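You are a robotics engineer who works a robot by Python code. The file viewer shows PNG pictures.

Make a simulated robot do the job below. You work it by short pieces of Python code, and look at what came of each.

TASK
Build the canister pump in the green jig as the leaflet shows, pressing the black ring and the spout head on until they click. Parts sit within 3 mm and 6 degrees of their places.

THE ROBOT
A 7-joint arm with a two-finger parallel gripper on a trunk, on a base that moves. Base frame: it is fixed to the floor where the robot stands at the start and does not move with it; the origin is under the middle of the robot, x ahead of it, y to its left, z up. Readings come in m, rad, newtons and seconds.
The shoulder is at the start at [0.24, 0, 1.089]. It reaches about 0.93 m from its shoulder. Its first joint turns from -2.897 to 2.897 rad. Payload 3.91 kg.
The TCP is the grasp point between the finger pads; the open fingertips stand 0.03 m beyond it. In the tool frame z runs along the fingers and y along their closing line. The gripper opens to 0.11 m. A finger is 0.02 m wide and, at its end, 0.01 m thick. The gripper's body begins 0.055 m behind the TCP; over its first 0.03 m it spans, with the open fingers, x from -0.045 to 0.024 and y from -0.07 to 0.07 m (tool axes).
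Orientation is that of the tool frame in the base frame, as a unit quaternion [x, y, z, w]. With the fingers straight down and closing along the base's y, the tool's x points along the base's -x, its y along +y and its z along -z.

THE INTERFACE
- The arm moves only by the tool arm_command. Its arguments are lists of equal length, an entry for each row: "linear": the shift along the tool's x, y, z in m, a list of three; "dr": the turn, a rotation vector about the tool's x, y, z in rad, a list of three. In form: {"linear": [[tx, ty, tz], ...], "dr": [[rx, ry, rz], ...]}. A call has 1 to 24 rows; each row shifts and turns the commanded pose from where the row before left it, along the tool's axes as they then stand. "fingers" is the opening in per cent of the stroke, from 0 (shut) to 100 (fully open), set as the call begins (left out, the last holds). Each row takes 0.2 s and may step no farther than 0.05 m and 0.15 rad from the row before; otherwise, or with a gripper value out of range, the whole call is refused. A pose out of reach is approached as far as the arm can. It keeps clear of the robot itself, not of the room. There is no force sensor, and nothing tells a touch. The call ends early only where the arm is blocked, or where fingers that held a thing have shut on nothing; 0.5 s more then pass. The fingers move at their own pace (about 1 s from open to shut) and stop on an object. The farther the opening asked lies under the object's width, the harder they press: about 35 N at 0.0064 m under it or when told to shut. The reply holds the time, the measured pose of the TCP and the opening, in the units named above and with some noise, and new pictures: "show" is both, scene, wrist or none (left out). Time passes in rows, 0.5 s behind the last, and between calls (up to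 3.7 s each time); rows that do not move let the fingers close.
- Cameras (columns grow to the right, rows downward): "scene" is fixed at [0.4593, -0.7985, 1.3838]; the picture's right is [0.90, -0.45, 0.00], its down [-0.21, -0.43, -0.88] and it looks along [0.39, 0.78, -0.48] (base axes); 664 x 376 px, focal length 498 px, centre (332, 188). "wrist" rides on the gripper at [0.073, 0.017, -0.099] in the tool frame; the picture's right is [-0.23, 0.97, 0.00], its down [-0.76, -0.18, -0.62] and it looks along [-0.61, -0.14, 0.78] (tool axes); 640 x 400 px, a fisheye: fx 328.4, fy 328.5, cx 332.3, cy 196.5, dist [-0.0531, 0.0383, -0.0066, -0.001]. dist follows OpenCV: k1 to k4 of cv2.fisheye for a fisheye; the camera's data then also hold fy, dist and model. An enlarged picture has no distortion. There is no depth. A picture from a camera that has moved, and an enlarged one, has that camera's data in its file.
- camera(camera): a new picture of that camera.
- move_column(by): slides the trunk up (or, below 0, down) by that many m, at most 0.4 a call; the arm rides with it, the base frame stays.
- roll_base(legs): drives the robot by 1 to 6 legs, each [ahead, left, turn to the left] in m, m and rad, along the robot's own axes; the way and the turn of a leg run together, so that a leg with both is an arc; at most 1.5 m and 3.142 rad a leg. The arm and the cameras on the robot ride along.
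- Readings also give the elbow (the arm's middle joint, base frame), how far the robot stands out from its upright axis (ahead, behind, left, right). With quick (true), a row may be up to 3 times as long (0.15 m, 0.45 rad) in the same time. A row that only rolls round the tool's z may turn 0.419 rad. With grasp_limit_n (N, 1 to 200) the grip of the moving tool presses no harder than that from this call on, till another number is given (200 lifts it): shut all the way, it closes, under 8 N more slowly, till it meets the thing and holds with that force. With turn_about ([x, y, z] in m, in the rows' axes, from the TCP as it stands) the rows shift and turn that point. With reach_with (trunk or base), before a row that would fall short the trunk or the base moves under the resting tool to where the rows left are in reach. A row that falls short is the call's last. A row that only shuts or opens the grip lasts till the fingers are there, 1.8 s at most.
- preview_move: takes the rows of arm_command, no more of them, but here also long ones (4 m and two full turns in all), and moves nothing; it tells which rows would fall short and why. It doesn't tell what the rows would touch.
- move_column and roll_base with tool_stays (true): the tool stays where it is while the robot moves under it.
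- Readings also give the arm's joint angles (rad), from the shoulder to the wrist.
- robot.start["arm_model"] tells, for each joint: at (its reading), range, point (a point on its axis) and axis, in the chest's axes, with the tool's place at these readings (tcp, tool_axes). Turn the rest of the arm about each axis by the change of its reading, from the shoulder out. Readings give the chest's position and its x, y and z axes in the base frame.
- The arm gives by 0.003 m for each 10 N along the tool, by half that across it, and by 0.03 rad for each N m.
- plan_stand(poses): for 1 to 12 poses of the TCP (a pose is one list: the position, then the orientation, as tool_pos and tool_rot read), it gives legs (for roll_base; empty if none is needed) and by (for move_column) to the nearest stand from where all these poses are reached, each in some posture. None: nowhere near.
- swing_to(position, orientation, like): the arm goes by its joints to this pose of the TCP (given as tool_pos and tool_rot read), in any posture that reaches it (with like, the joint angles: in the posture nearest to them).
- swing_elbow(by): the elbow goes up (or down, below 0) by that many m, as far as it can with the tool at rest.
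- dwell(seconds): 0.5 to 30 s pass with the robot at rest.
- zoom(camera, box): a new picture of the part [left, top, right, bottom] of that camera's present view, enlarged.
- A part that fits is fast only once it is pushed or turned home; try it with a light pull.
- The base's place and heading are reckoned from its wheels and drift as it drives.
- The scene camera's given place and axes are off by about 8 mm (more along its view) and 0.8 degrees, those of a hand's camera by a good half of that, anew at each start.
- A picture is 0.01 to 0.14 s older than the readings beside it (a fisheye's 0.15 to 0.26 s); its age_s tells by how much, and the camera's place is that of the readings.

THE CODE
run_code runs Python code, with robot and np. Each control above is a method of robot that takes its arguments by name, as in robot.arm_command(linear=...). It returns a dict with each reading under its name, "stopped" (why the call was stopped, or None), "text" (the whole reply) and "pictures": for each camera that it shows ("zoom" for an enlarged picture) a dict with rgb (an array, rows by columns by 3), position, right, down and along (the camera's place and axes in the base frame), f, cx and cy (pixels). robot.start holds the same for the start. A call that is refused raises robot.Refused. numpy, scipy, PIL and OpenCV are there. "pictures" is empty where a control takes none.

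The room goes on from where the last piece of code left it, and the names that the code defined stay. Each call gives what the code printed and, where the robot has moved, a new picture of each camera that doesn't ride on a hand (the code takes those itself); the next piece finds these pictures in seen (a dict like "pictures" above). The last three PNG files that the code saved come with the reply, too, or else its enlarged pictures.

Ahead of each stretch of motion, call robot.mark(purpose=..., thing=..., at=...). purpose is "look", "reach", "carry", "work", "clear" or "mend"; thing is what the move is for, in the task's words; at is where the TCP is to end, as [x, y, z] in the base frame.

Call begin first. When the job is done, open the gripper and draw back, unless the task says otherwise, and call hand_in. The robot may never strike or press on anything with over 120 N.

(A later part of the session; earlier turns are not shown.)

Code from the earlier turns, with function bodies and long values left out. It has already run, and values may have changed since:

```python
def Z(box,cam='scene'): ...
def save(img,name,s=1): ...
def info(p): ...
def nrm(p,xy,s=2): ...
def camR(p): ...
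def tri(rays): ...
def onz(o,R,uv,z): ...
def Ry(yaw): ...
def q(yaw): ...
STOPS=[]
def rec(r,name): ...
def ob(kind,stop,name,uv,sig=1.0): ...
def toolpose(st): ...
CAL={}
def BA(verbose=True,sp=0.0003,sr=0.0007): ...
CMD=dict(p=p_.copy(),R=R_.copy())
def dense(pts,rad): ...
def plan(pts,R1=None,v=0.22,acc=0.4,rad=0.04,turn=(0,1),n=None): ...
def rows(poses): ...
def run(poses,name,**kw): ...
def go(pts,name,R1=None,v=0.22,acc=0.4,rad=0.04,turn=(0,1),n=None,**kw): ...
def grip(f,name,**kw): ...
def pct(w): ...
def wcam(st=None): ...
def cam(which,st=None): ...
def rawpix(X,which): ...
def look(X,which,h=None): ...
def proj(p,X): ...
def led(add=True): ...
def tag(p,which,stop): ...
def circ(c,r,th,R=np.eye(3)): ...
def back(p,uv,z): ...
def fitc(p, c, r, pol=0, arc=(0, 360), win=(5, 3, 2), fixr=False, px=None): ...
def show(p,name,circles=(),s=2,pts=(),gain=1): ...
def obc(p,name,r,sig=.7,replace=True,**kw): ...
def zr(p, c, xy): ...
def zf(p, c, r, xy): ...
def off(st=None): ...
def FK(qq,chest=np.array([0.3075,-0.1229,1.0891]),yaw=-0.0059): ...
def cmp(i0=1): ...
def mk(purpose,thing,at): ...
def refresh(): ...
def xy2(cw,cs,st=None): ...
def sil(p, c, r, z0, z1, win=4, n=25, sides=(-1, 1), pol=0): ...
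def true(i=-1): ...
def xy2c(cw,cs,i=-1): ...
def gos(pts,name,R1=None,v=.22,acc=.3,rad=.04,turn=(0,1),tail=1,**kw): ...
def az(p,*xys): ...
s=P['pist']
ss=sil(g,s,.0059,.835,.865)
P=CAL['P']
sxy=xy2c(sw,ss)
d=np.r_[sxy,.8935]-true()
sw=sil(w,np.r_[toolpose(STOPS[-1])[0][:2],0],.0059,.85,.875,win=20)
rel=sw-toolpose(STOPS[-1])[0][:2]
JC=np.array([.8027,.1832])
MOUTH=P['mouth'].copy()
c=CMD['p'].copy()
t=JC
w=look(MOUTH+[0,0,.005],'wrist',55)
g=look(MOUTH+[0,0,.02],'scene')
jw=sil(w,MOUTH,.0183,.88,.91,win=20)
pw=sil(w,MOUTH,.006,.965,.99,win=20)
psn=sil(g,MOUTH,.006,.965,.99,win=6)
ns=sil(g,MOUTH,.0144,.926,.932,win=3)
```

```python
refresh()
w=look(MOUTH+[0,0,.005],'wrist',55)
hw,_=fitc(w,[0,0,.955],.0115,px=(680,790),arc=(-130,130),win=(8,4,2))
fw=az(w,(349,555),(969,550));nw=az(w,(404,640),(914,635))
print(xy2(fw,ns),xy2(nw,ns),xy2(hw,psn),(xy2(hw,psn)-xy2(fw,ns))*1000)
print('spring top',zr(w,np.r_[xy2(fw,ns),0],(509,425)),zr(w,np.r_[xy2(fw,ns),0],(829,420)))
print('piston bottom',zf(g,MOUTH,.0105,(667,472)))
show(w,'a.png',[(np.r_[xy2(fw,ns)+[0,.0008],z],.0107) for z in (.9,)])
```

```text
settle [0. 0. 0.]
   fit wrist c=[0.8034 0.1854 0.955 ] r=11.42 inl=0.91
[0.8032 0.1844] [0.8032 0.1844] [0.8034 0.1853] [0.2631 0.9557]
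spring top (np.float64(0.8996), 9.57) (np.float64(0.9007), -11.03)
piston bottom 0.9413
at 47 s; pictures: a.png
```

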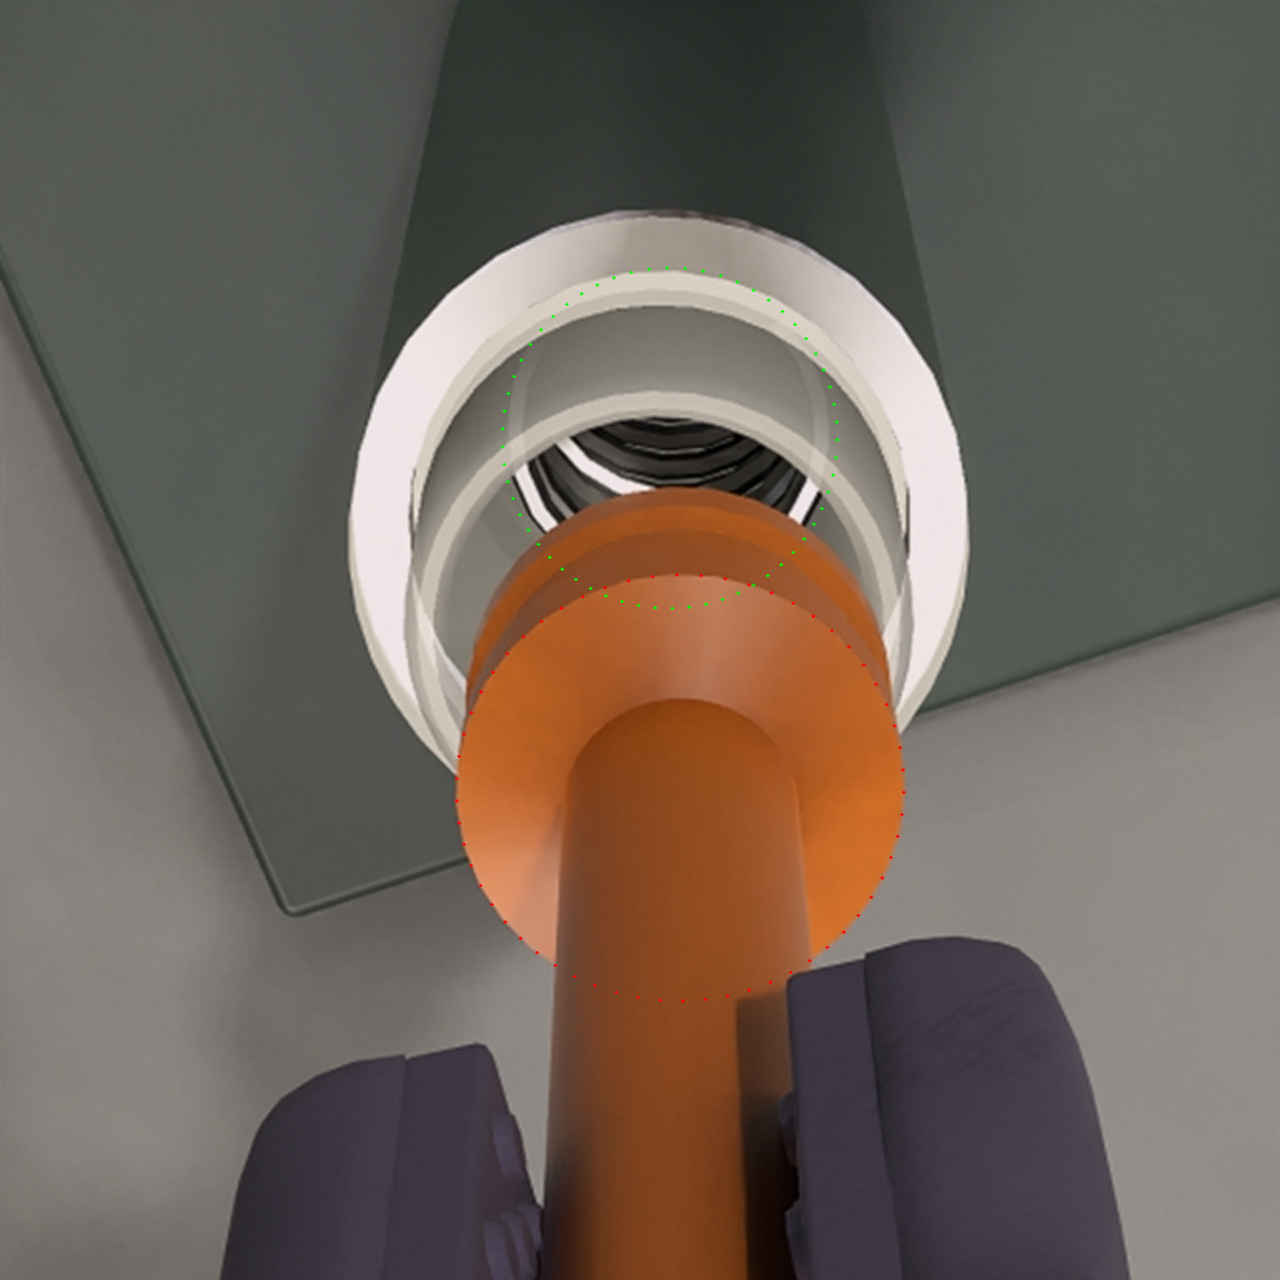

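```python
c=CMD['p']+[-.0002,-.0009,0]
ps=[(np.r_[c[:2],z],CMD['R']) for z in (1.0245,1.022,1.019,1.015,1.009,1.002,.995,.990,.987,.9858)]
r=run(ps,'piston in')
w=look(MOUTH+[0,0,.005],'wrist',65);g=look(MOUTH+[0,0,.02],'scene');led()
show(w,'a.png');show(g,'b.png')
```

```text
[23] piston in rows 10 t=49.4 stopped=None w=0.0108 cmd [0.8025 0.1823 0.9858] | cam-cmd mm [1.   0.53 3.07] read-cmd [1.4 1.1 3.2] rot mrad [2.2 1.2 1.6] q [-1.553, 1.672, 1.388, 1.768, 1.435, 1.731, 2.897] elbow [0.4499, 0.2322, 1.1326]
led pred [331.7733 189.2857] found [332.3846 190.1923] [330 187   5   6  26]
at 49 s; pictures: scene, a.png, b.png
```

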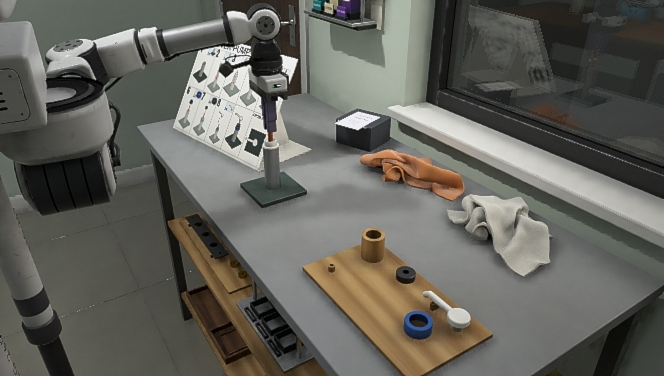

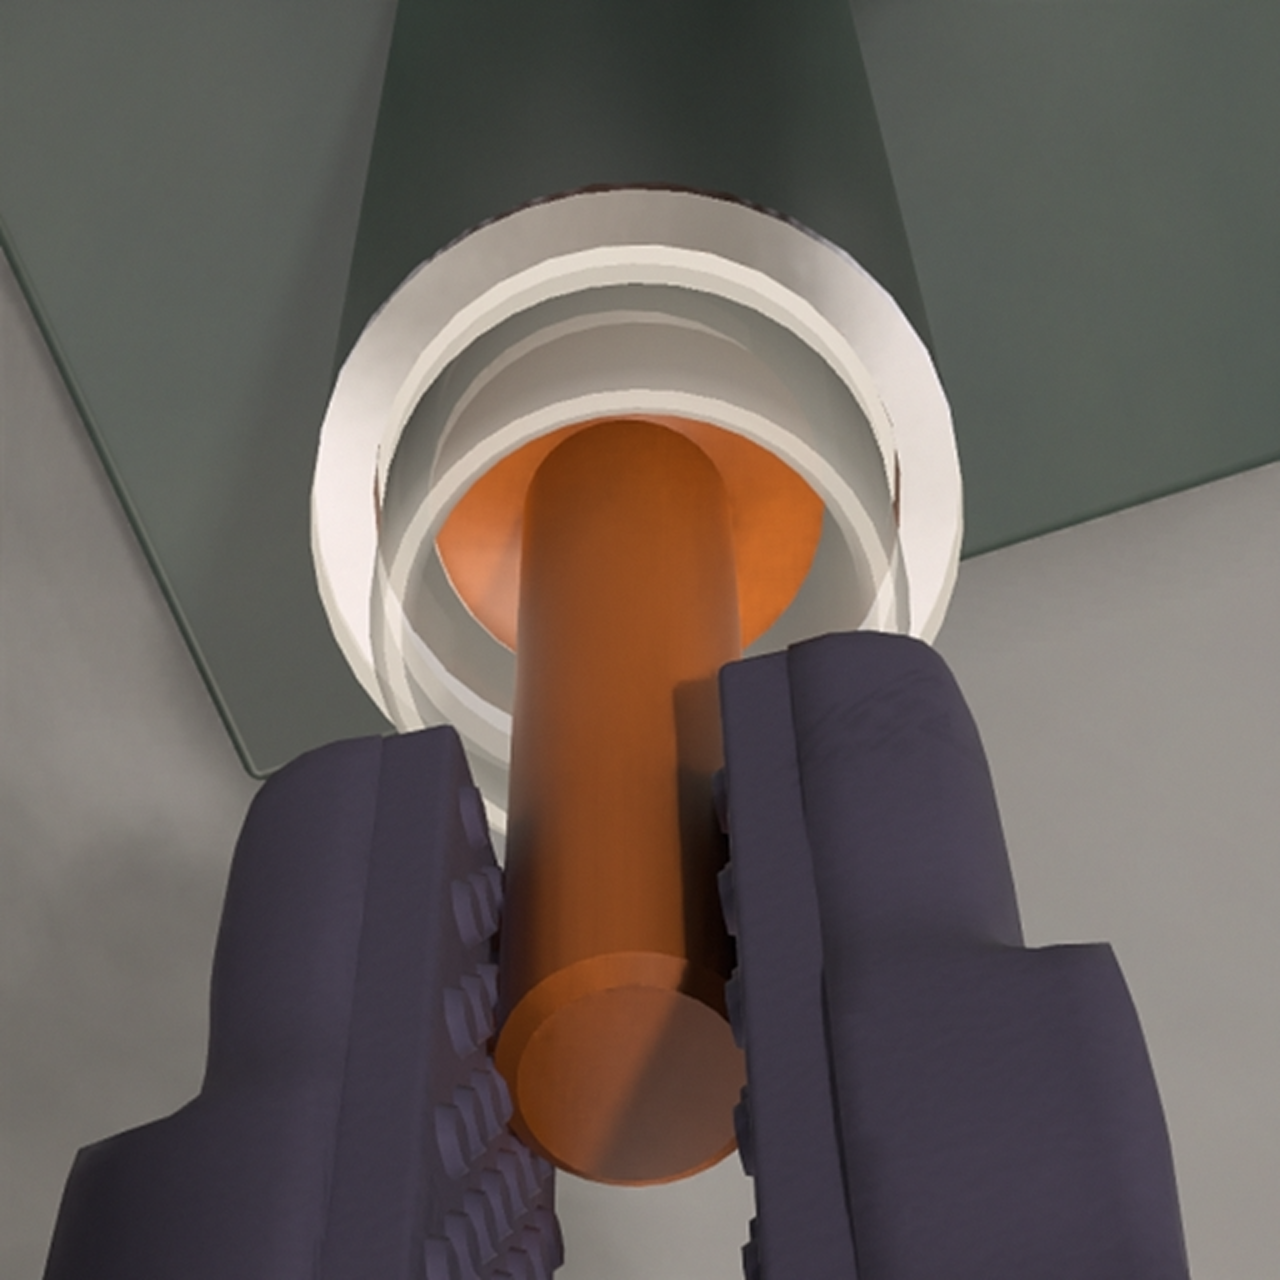

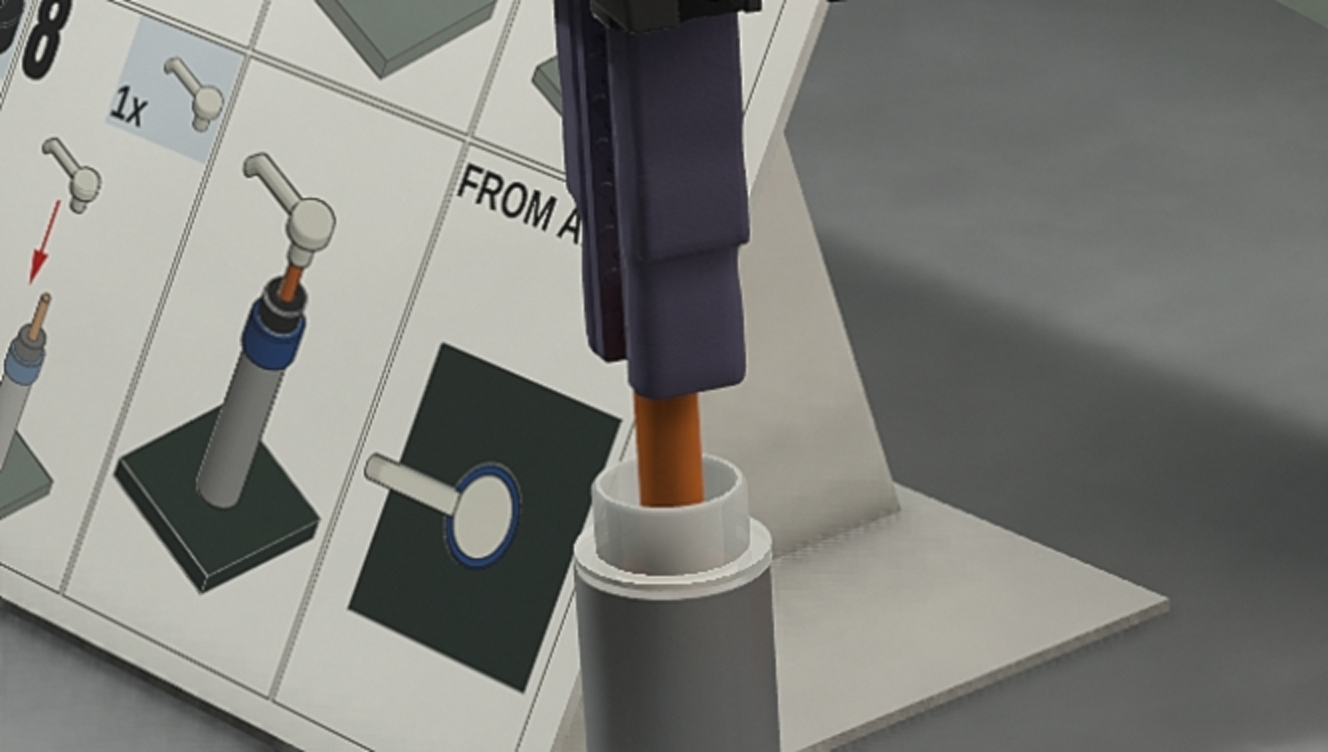

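```python
c=CMD['p'].copy();mk('clear','piston',[c[0],c[1],1.03])
r=run([(c+[0,0,.002],CMD['R'])]*3,'release piston',fingers=pct(.060))
w=look(MOUTH+[0,0,.012],'wrist',70);g=look(MOUTH+[0,0,.02],'scene');led()
show(w,'a.png',[(MOUTH+[0,0,.041],.005)]);show(g,'b.png',[(MOUTH+[0,0,.041],.005)])
```

```text
[24] release piston rows 3 t=50.1 stopped=None w=0.0604 cmd [0.8025 0.1823 0.9878] | cam-cmd mm [ 0.96 -0.34 -0.41] read-cmd [ 0.5  1.3 -0.4] rot mrad [3.2 0.7 1.9] q [-1.555, 1.672, 1.388, 1.77, 1.436, 1.73, 2.897] elbow [0.4499, 0.2322, 1.1326]
led pred [332.8898 188.4299] found [331.78 187.62] [329 185   6   6  25]
at 50 s; pictures: scene, a.png, b.png
```

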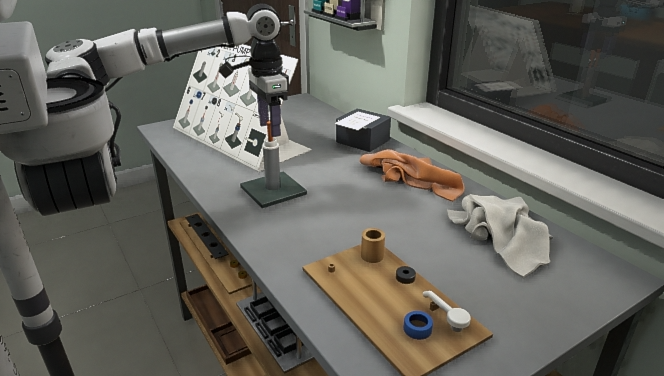

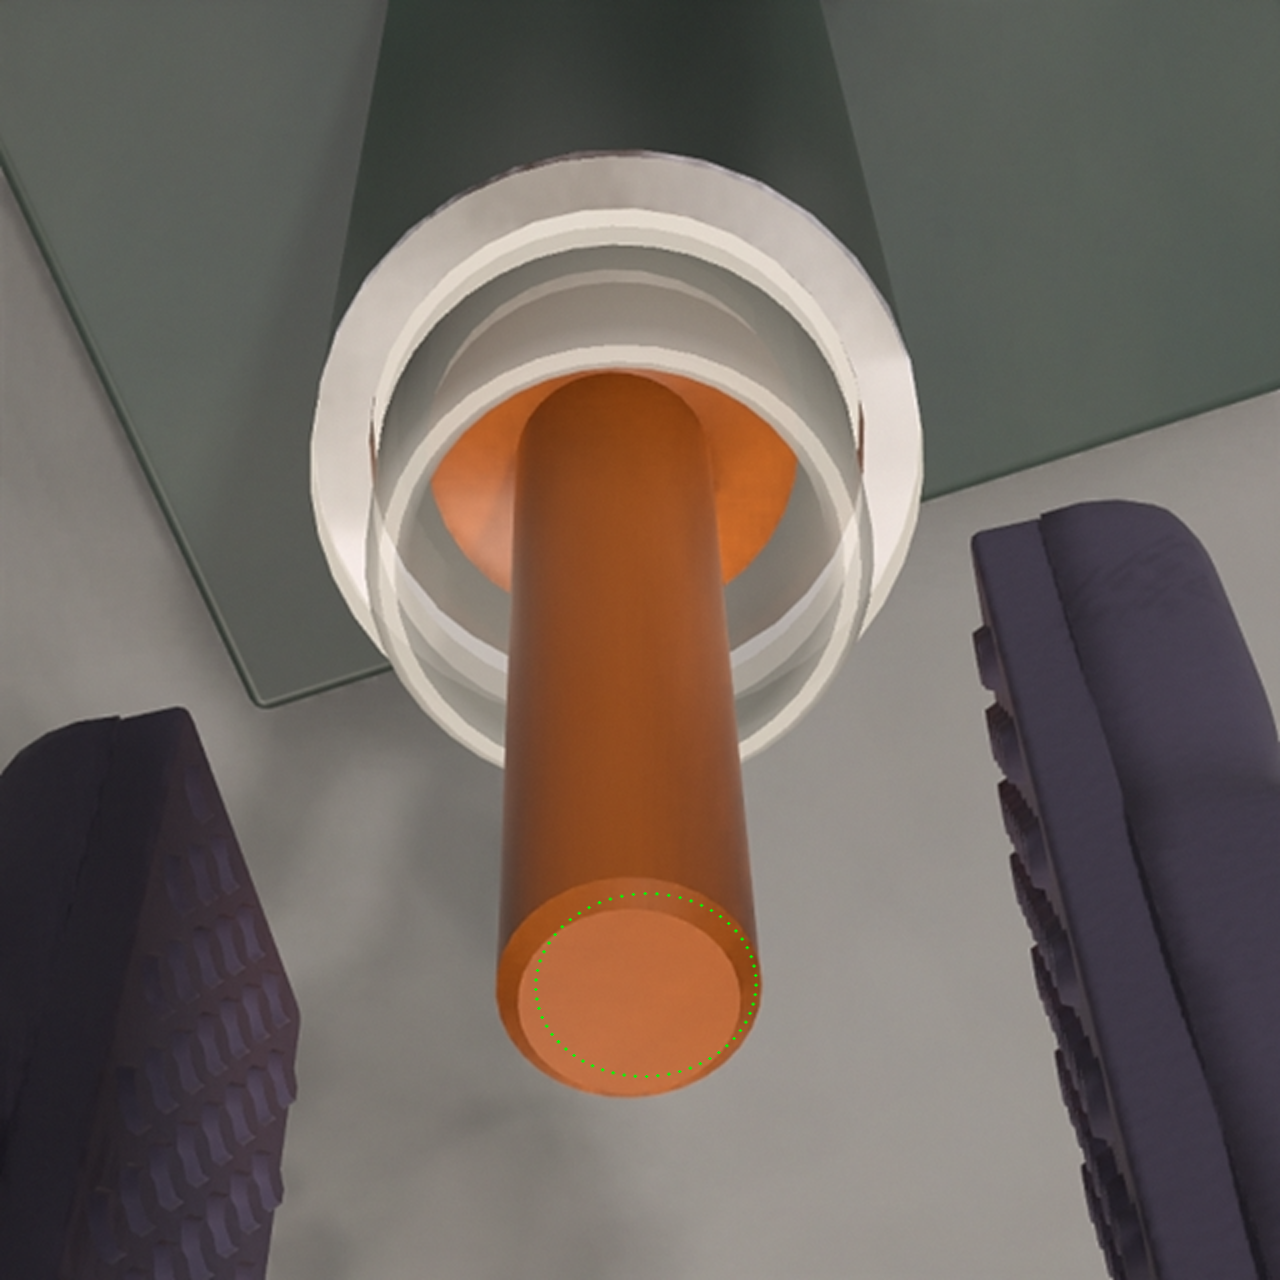

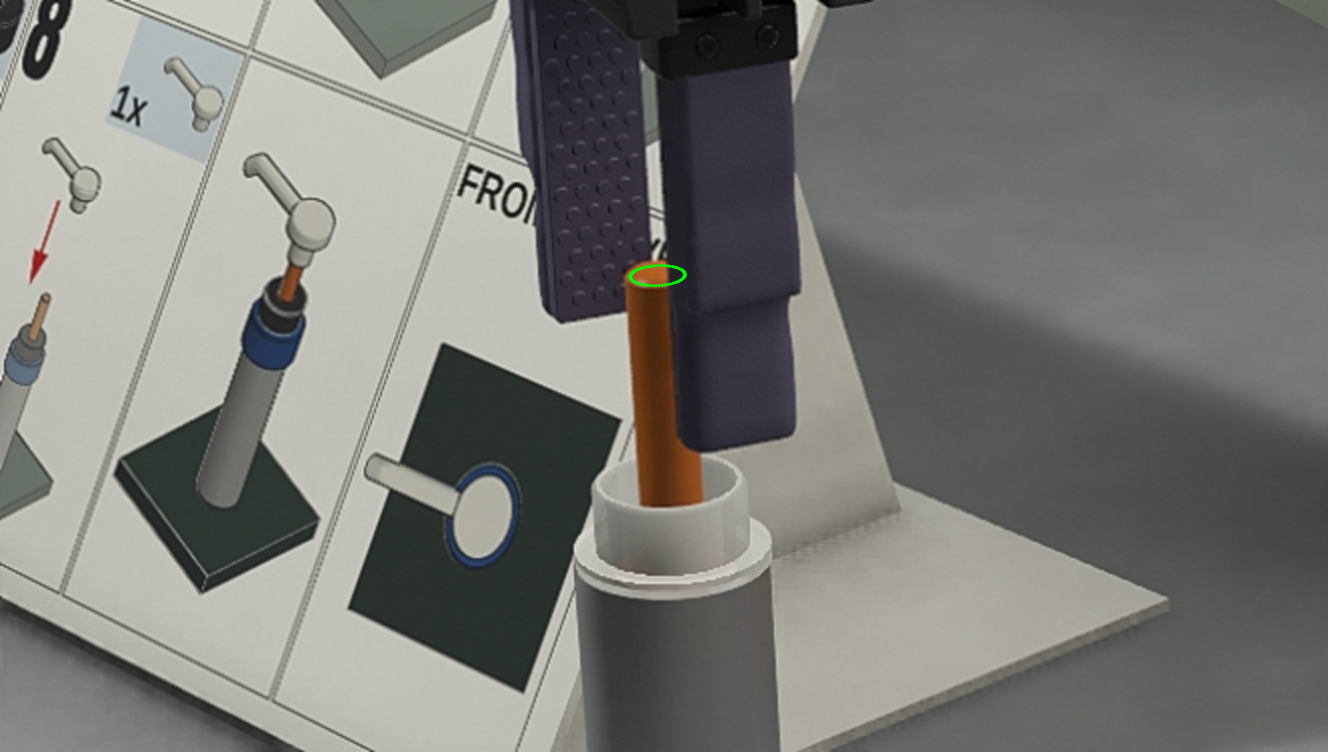

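```python
tw,_=fitc(w,[0,0,.9768],.005,px=(629,1002),win=(6,3,2),arc=(-120,120));fw=az(w,(310,470),(924,468));ts=sil(g,MOUTH,.0059,.955,.973,sides=(1,))
print('stem',xy2(tw,ts),'mouth',xy2(fw,ns))
c=CMD['p'].copy();s=P['blue'];mk('reach','blue collar',[s[0],s[1],.844]);t=s[:2]+[-.001,.0007]
r=gos([[c[0],c[1],1.045],[*t,.95],[*t,.868]],'above blue',rad=[.03,.05],v=.28,acc=.35)
w=look(s,'wrist',85);g=look(s,'scene');led();gj2=look(MOUTH+[0,0,.02],'scene')
obc(w,'blue',.0151,pol=1,win=(14,4,2));obc(look(P['black'],'wrist'),'black',.0064,win=(12,4,2))
show(w,'a.png');show(g,'b.png');show(gj2,'c.png')
BA(False,sp=.0008,sr=.001);P=CAL['P'];print(P['blue'],true(),CAL['st'][len(STOPS)-1]*1000)
```

```text
fit wrist c=[0.8033 0.1824 0.9768] r=5.03 inl=1.00
   sil scene c=[0.803  0.1833] r=5.90
stem [0.8028 0.1825] mouth [0.8026 0.1827]
Traceback (most recent call last):
  File "code35", line 4, in <module>
    r=gos([[c[0],c[1],1.045],[*t,.95],[*t,.868]],'above blue',rad=[.03,.05],v=.28,acc=.35)
  File "code26", line 2, in gos
    ps=plan(pts,R1,v,acc,rad,turn);return run(ps+[ps[-1]]*tail,name,**kw)
                                          ~~~^^^^^^^^^^^^^^^^^^^^^^^^^^^^
  File "code12", line 27, in run
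    r=robot.arm_command(**rows(poses),**kw)
Refused: row 5 steps farther than a row can; nothing moved
at 50 s; pictures: scene
```

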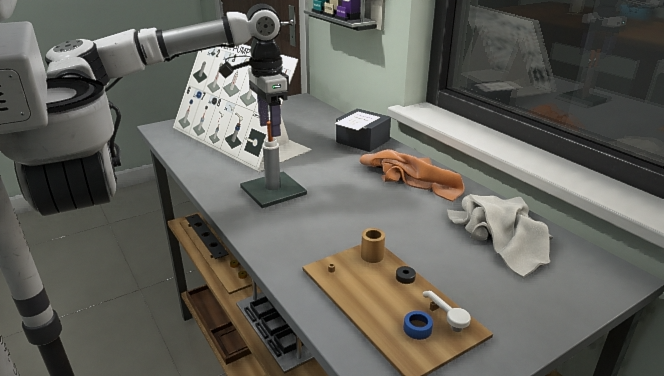

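```python
r=gos([[c[0],c[1],1.048],[*t,.95],[*t,.868]],'above blue',rad=[.03,.05],v=.245,acc=.35)
w=look(s,'wrist',85);g=look(s,'scene');led();gj2=look(MOUTH+[0,0,.02],'scene')
obc(w,'blue',.0151,pol=1,win=(14,4,2));obc(look(P['black'],'wrist'),'black',.0064,win=(12,4,2))
show(w,'a.png');show(g,'b.png');show(gj2,'c.png')
BA(False,sp=.0008,sr=.001);P=CAL['P'];print(P['blue'],true(),CAL['st'][len(STOPS)-1]*1000)
```

```text
[25] above blue rows 18 t=54.1 stopped=None w=0.0604 cmd [ 0.8377 -0.3513  0.868 ] | cam-cmd mm [ 1.5  -0.2  -2.58] read-cmd [ 1.9  1.5 -1.3] rot mrad [3.  3.2 1.6] q [-0.44, 1.681, 1.698, 1.859, 1.501, 1.421, 1.724] elbow [0.7484, -0.0037, 1.1256]
led pred [330.3743 185.4288] found [330.6316 180.9211] [327 177   7   8  38]
blue   fit wrist c=[ 0.8378 -0.3525  0.8269] r=15.02 inl=0.99
black   fit wrist c=[ 0.8927 -0.2391  0.8219] r=6.48 inl=1.00
[ 0.8386 -0.3521  0.8268] [ 0.8396 -0.351   0.866 ] [ 0.4342  0.5283  0.5807 -0.0787 -0.1728  0.5   ]
at 54 s; pictures: scene, a.png, b.png, c.png
```

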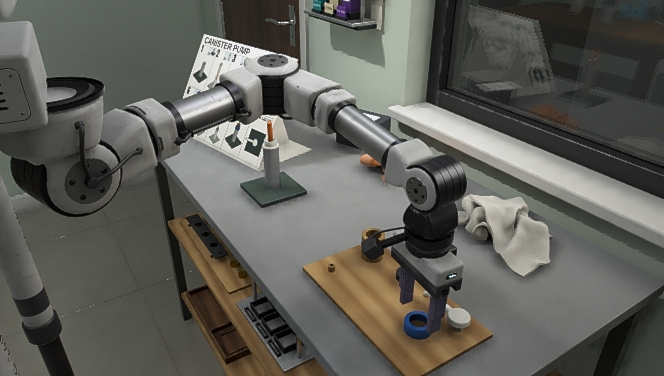

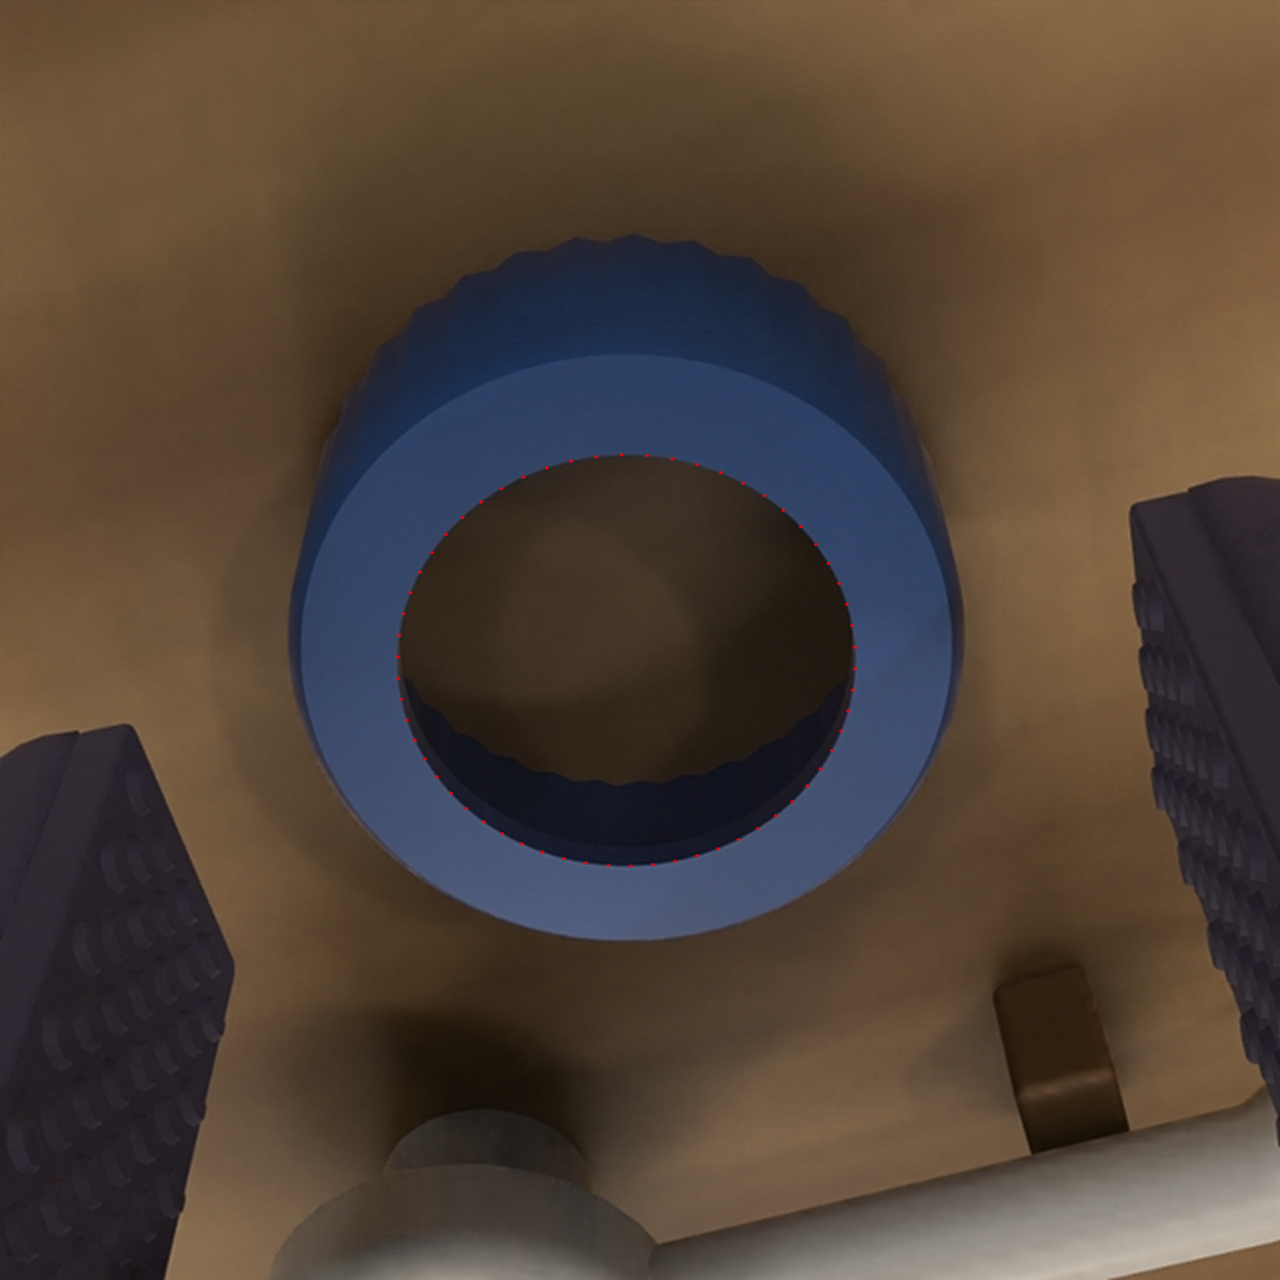

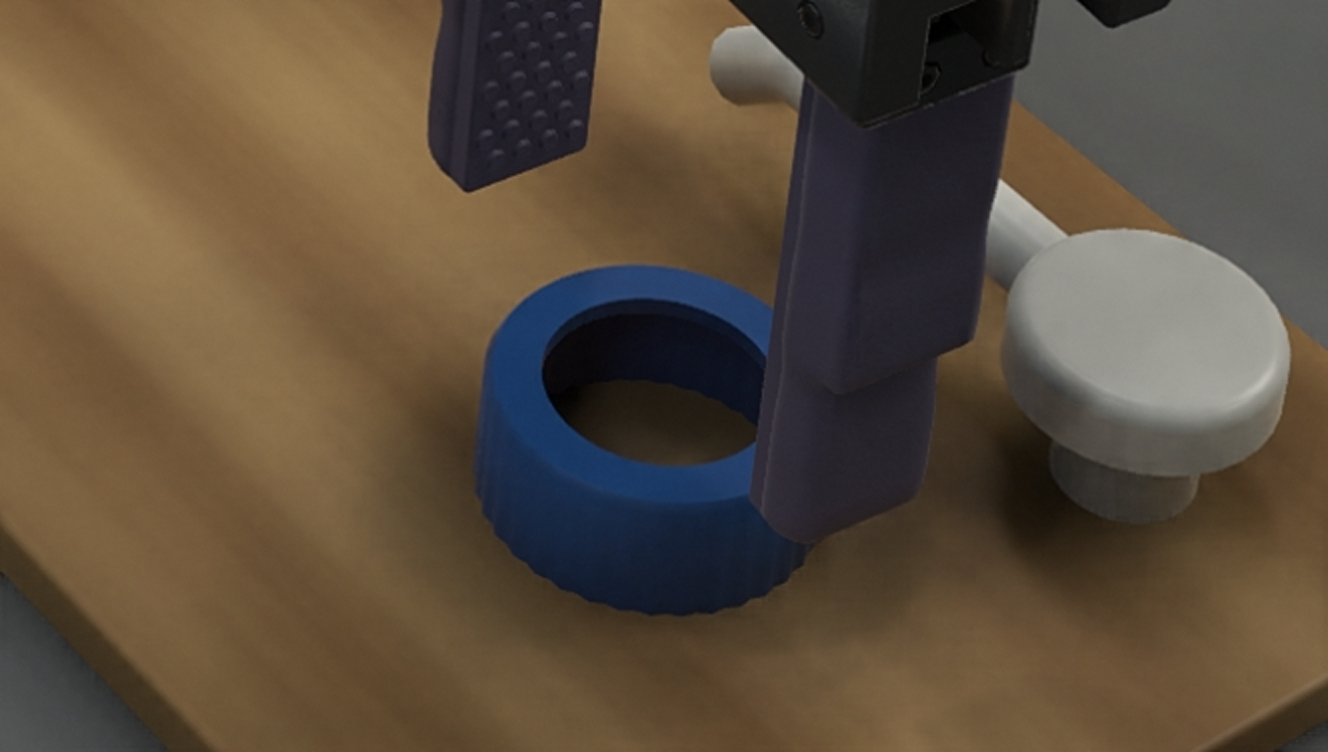

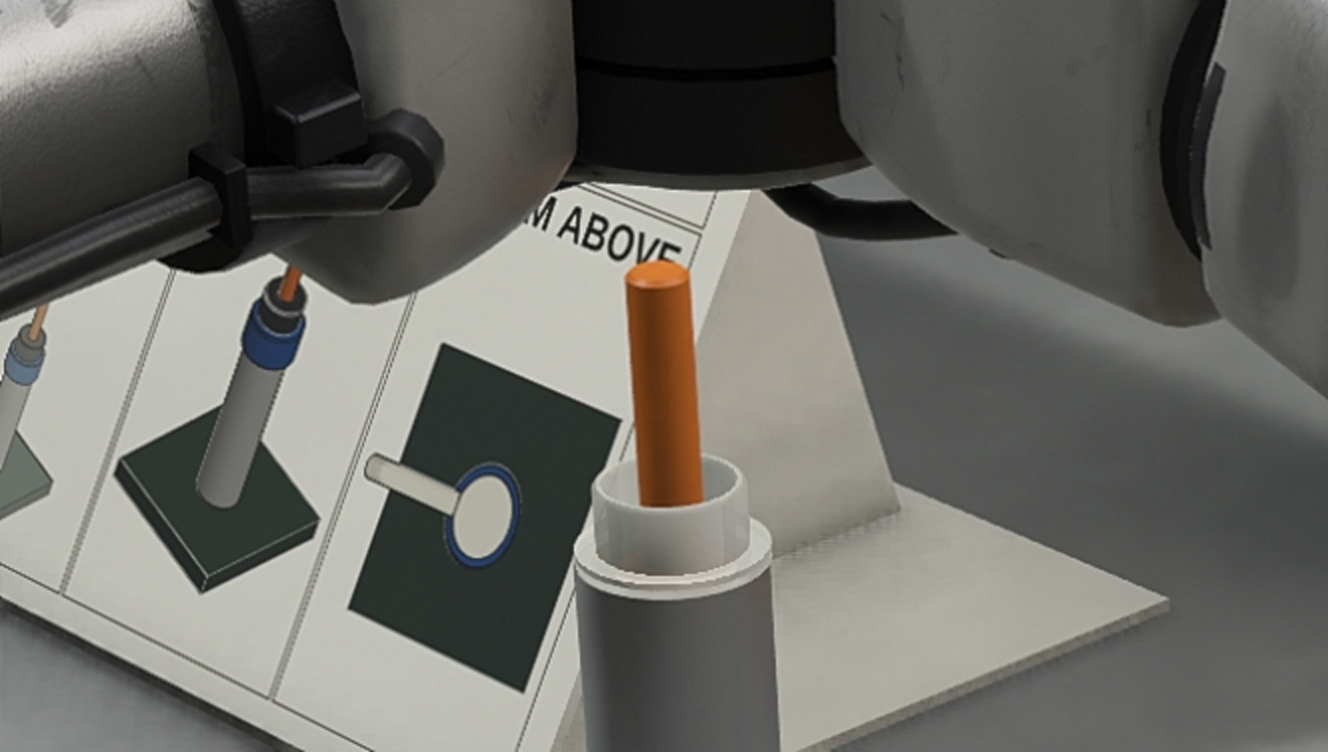

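```python
wh25=look(P['head']+[0,.025,0],'wrist',110)
s=P['blue'];d=np.r_[s[:2],.8435]-true();print(d)
r=gos([CMD['p']+d*[.8,.8,1]],'at blue',acc=.15,tail=0)
w=look(s,'wrist',85);cc,_=fitc(w,s,.0151,pol=1,win=(16,4,2));rel=cc-toolpose(STOPS[-1])[0];print('rel',rel*1000);show(w,'a.png',s=1)
if np.abs(rel[:2]).max()<.002:
    r=grip(0,'grip blue',grasp_limit_n=15)
    w=look(s,'wrist',85);cc,_=fitc(w,cc,.0151,pol=1,win=(16,4,2));print('rel',(cc-toolpose(STOPS[-1])[0])*1000);show(w,'b.png',s=1);led()
show(wh25,'c.png',[(P['head'],.0165)])
```

```text
[-0.001  -0.0011 -0.0225]
[26] at blue rows 4 t=55.3 stopped=None w=0.0604 cmd [ 0.8369 -0.3522  0.8455] | cam-cmd mm [ 0.98 -0.56 -0.13] read-cmd [ 1.8  1.2 -1.2] rot mrad [2.5 1.1 4.2] q [-0.431, 1.653, 1.735, 1.854, 1.534, 1.395, 1.719] elbow [0.7512, -0.0063, 1.1121]
   fit wrist c=[ 0.8374 -0.3534  0.8268] r=15.08 inl=1.00
rel [ -0.4541  -0.6385 -18.5869]
[27] grip blue rows 1 t=56.7 stopped=None w=0.0445 cmd [ 0.8369 -0.3522  0.8455] | cam-cmd mm [ 0.87 -0.66 -0.13] read-cmd [ 1.7  1.1 -1.3] rot mrad [2.5 1.2 4. ] q [-0.431, 1.653, 1.735, 1.854, 1.534, 1.395, 1.719] elbow [0.7512, -0.0063, 1.1121]
   fit wrist c=[ 0.8382 -0.3529  0.8268] r=15.23 inl=0.99
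rel [  0.4133  -0.045  -18.5811]
led pred [330.9872 187.0797] found [330.8143 185.4429] [327 182   7   7  35]
at 57 s; pictures: scene, a.png, b.png, c.png
```

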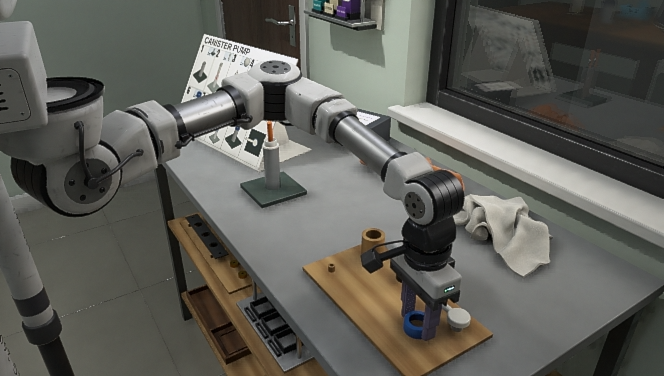

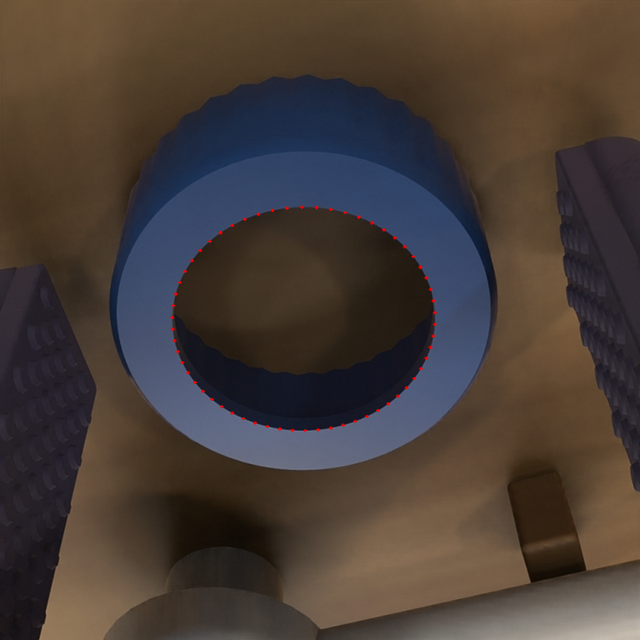

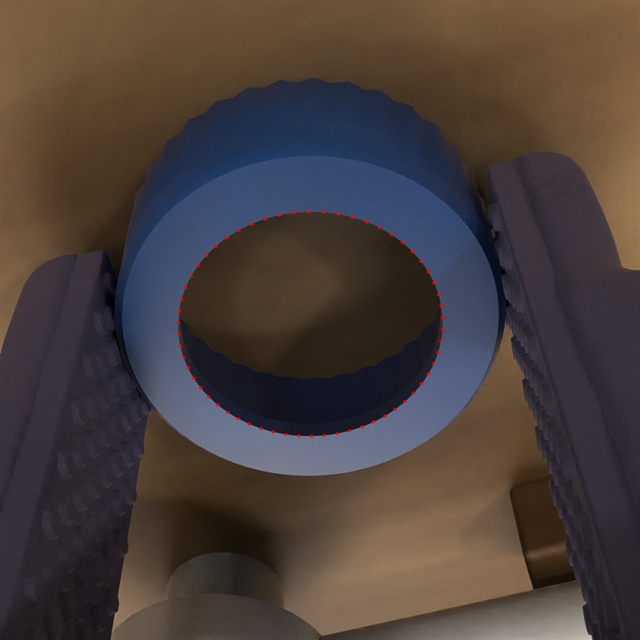

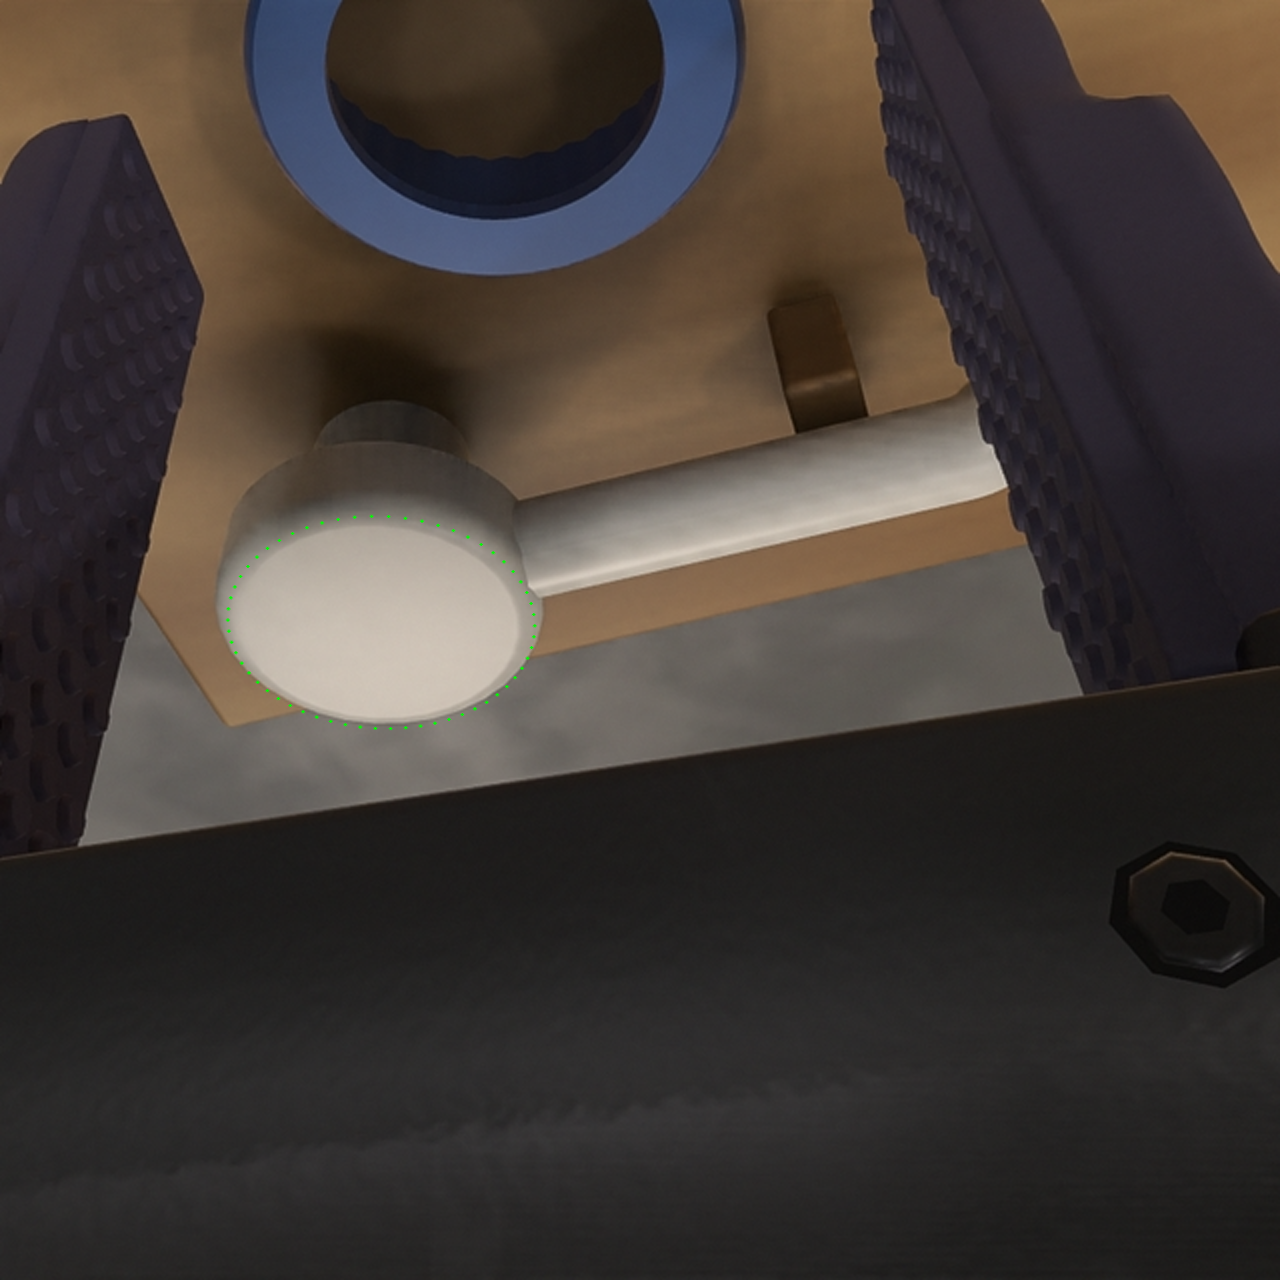

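```python
JC=np.array([.8023,.1826])
c=CMD['p'].copy();t=JC+[-.0003,0];mk('carry','blue collar',[t[0],t[1],.943])
r=gos([[c[0],c[1],.96],[t[0]+.005,t[1]-.1,1.06],[*t,1.06],[*t,.965]],'blue over neck',rad=[.09,.15,.03],v=.24,acc=.22)
w=look(MOUTH+[0,0,.005],'wrist',100);g=look(MOUTH,'scene');led()
jw=sil(w,MOUTH,.0183,.87,.895,win=12)
cw,_=fitc(w,toolpose(STOPS[-1])[0]+[.0004,0,-.0185],.0151,arc=(-120,120),win=(4,3,2))
tw,_=fitc(w,np.r_[jw,.9768],.005,win=(10,4,2),arc=(-120,120))
show(w,'a.png',pts=w['pts']);show(g,'b.png',[(MOUTH+[0,0,-.007],.0225)])
```

```text
[28] blue over neck rows 22 t=61.3 stopped=None w=0.0445 cmd [0.802  0.1826 0.965 ] | cam-cmd mm [ 2.59 -0.44 -0.08] read-cmd [1.5 0.2 0.5] rot mrad [-2.4  0.3  1.3] q [-1.564, 1.674, 1.447, 1.784, 1.442, 1.669, 2.902] elbow [0.4462, 0.2341, 1.1321]
led pred [332.4766 189.99  ] found [330.1923 190.7692] [327 188   6   6  26]
   sil wrist c=[0.8031 0.1829] r=18.49
   fit wrist c=[0.8051 0.182  0.9464] r=15.25 inl=0.91
   fit wrist c=[0.8038 0.1826 0.9768] r=5.21 inl=0.47
at 61 s; pictures: scene, a.png, b.png
```

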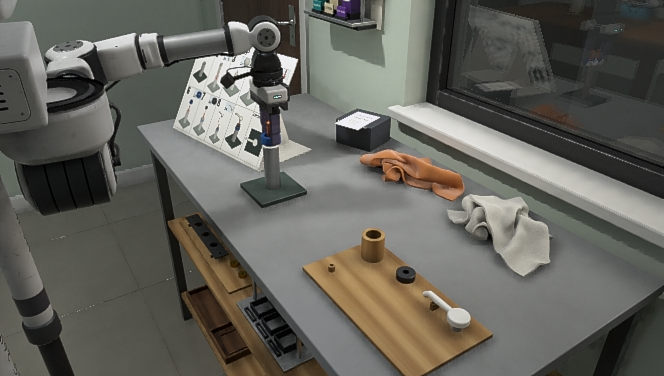

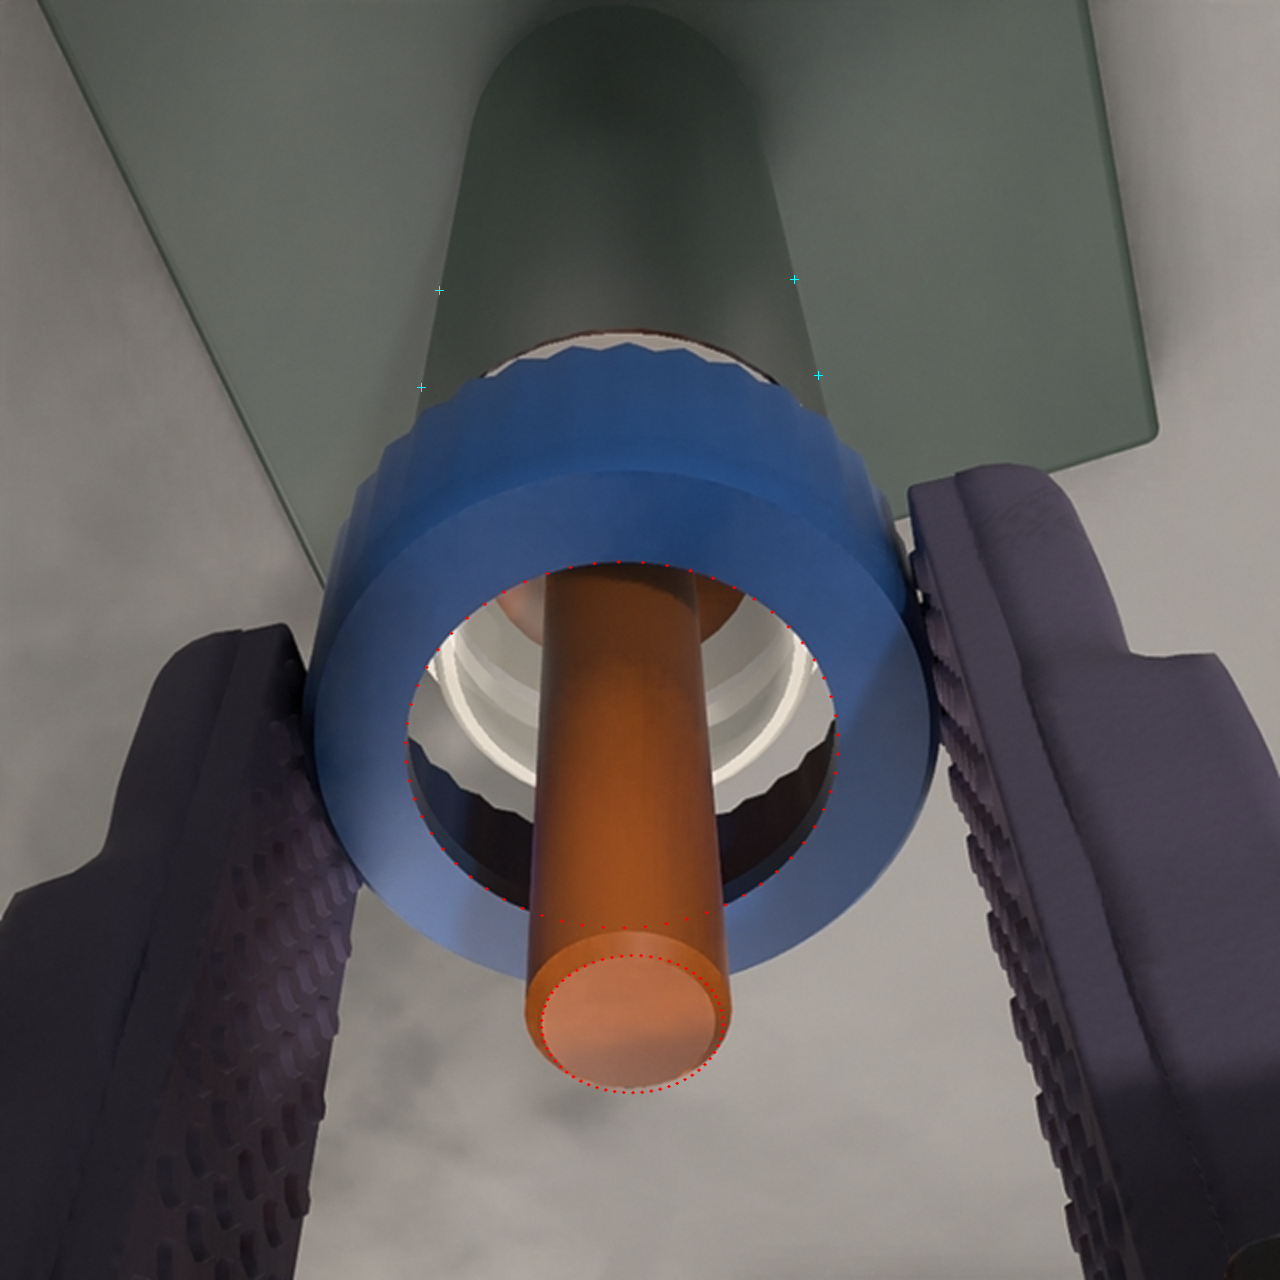

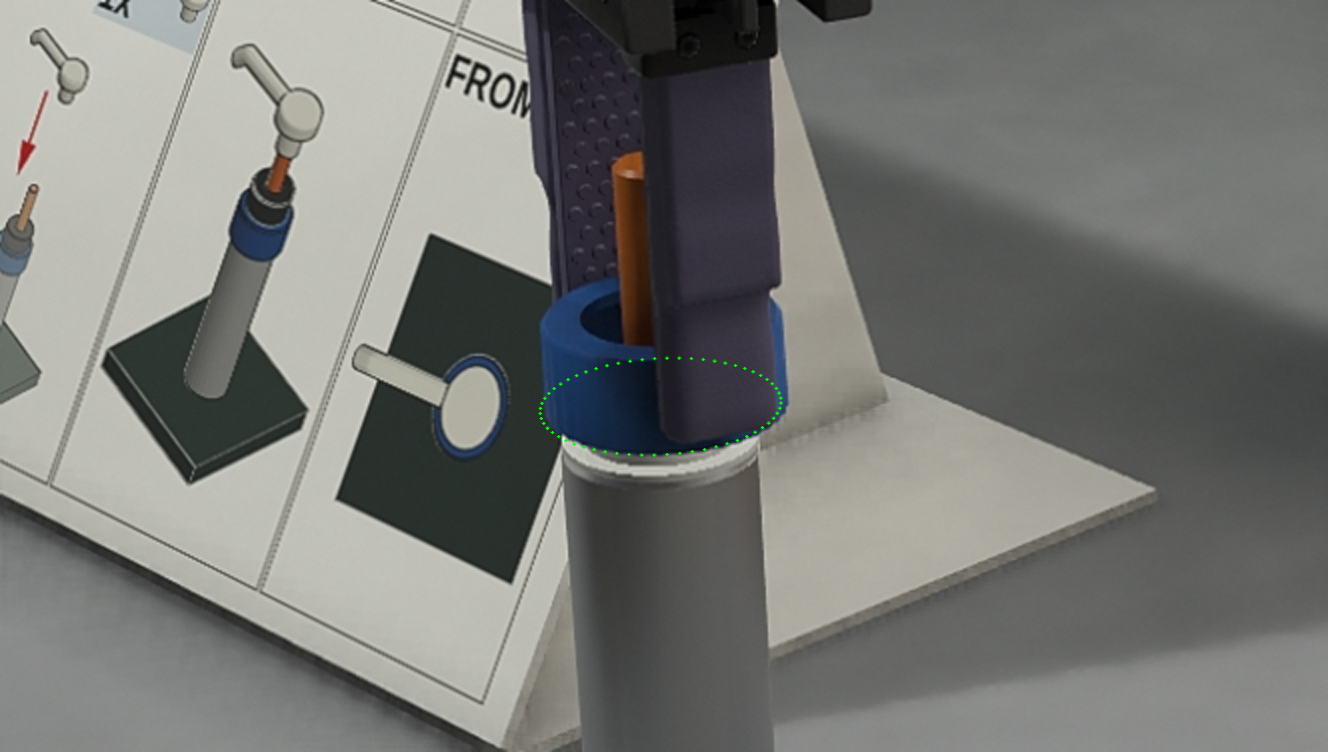

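```python
refresh()
w=look(MOUTH+[0,0,.008],'wrist',65);g=look(MOUTH,'scene')
cw,_=fitc(w,cw,.0152,arc=(-130,130),win=(6,3,2))
mw,_=fitc(w,np.r_[jw,.935],.0126,pol=1,arc=[(90,140),(220,270)],win=(10,4,2),fixr=True)
cs=sil(g,MOUTH+[.001,0,0],.0225,.931,.943,win=4)
fs=sil(g,MOUTH,.0183,.88,.91,win=3)
print(xy2(mw,ns),xy2(jw,fs),xy2(cw,cs),(xy2(cw,cs)-xy2(mw,ns))*1000)
show(w,'a.png');show(g,'b.png',pts=g['pts'])
```

```text
settle [0. 0. 0.]
   fit wrist c=[0.805  0.182  0.9464] r=15.24 inl=0.90
   fit wrist c=[0.8034 0.1827 0.935 ] r=12.60 inl=0.78
   sil scene c=[0.8044 0.1832] r=22.61
   sil scene c=[0.8024 0.1835] r=18.42
[0.8026 0.1828] [0.8023 0.1831] [0.8041 0.1822] [ 1.4248 -0.6202]
at 61 s; pictures: a.png, b.png
```

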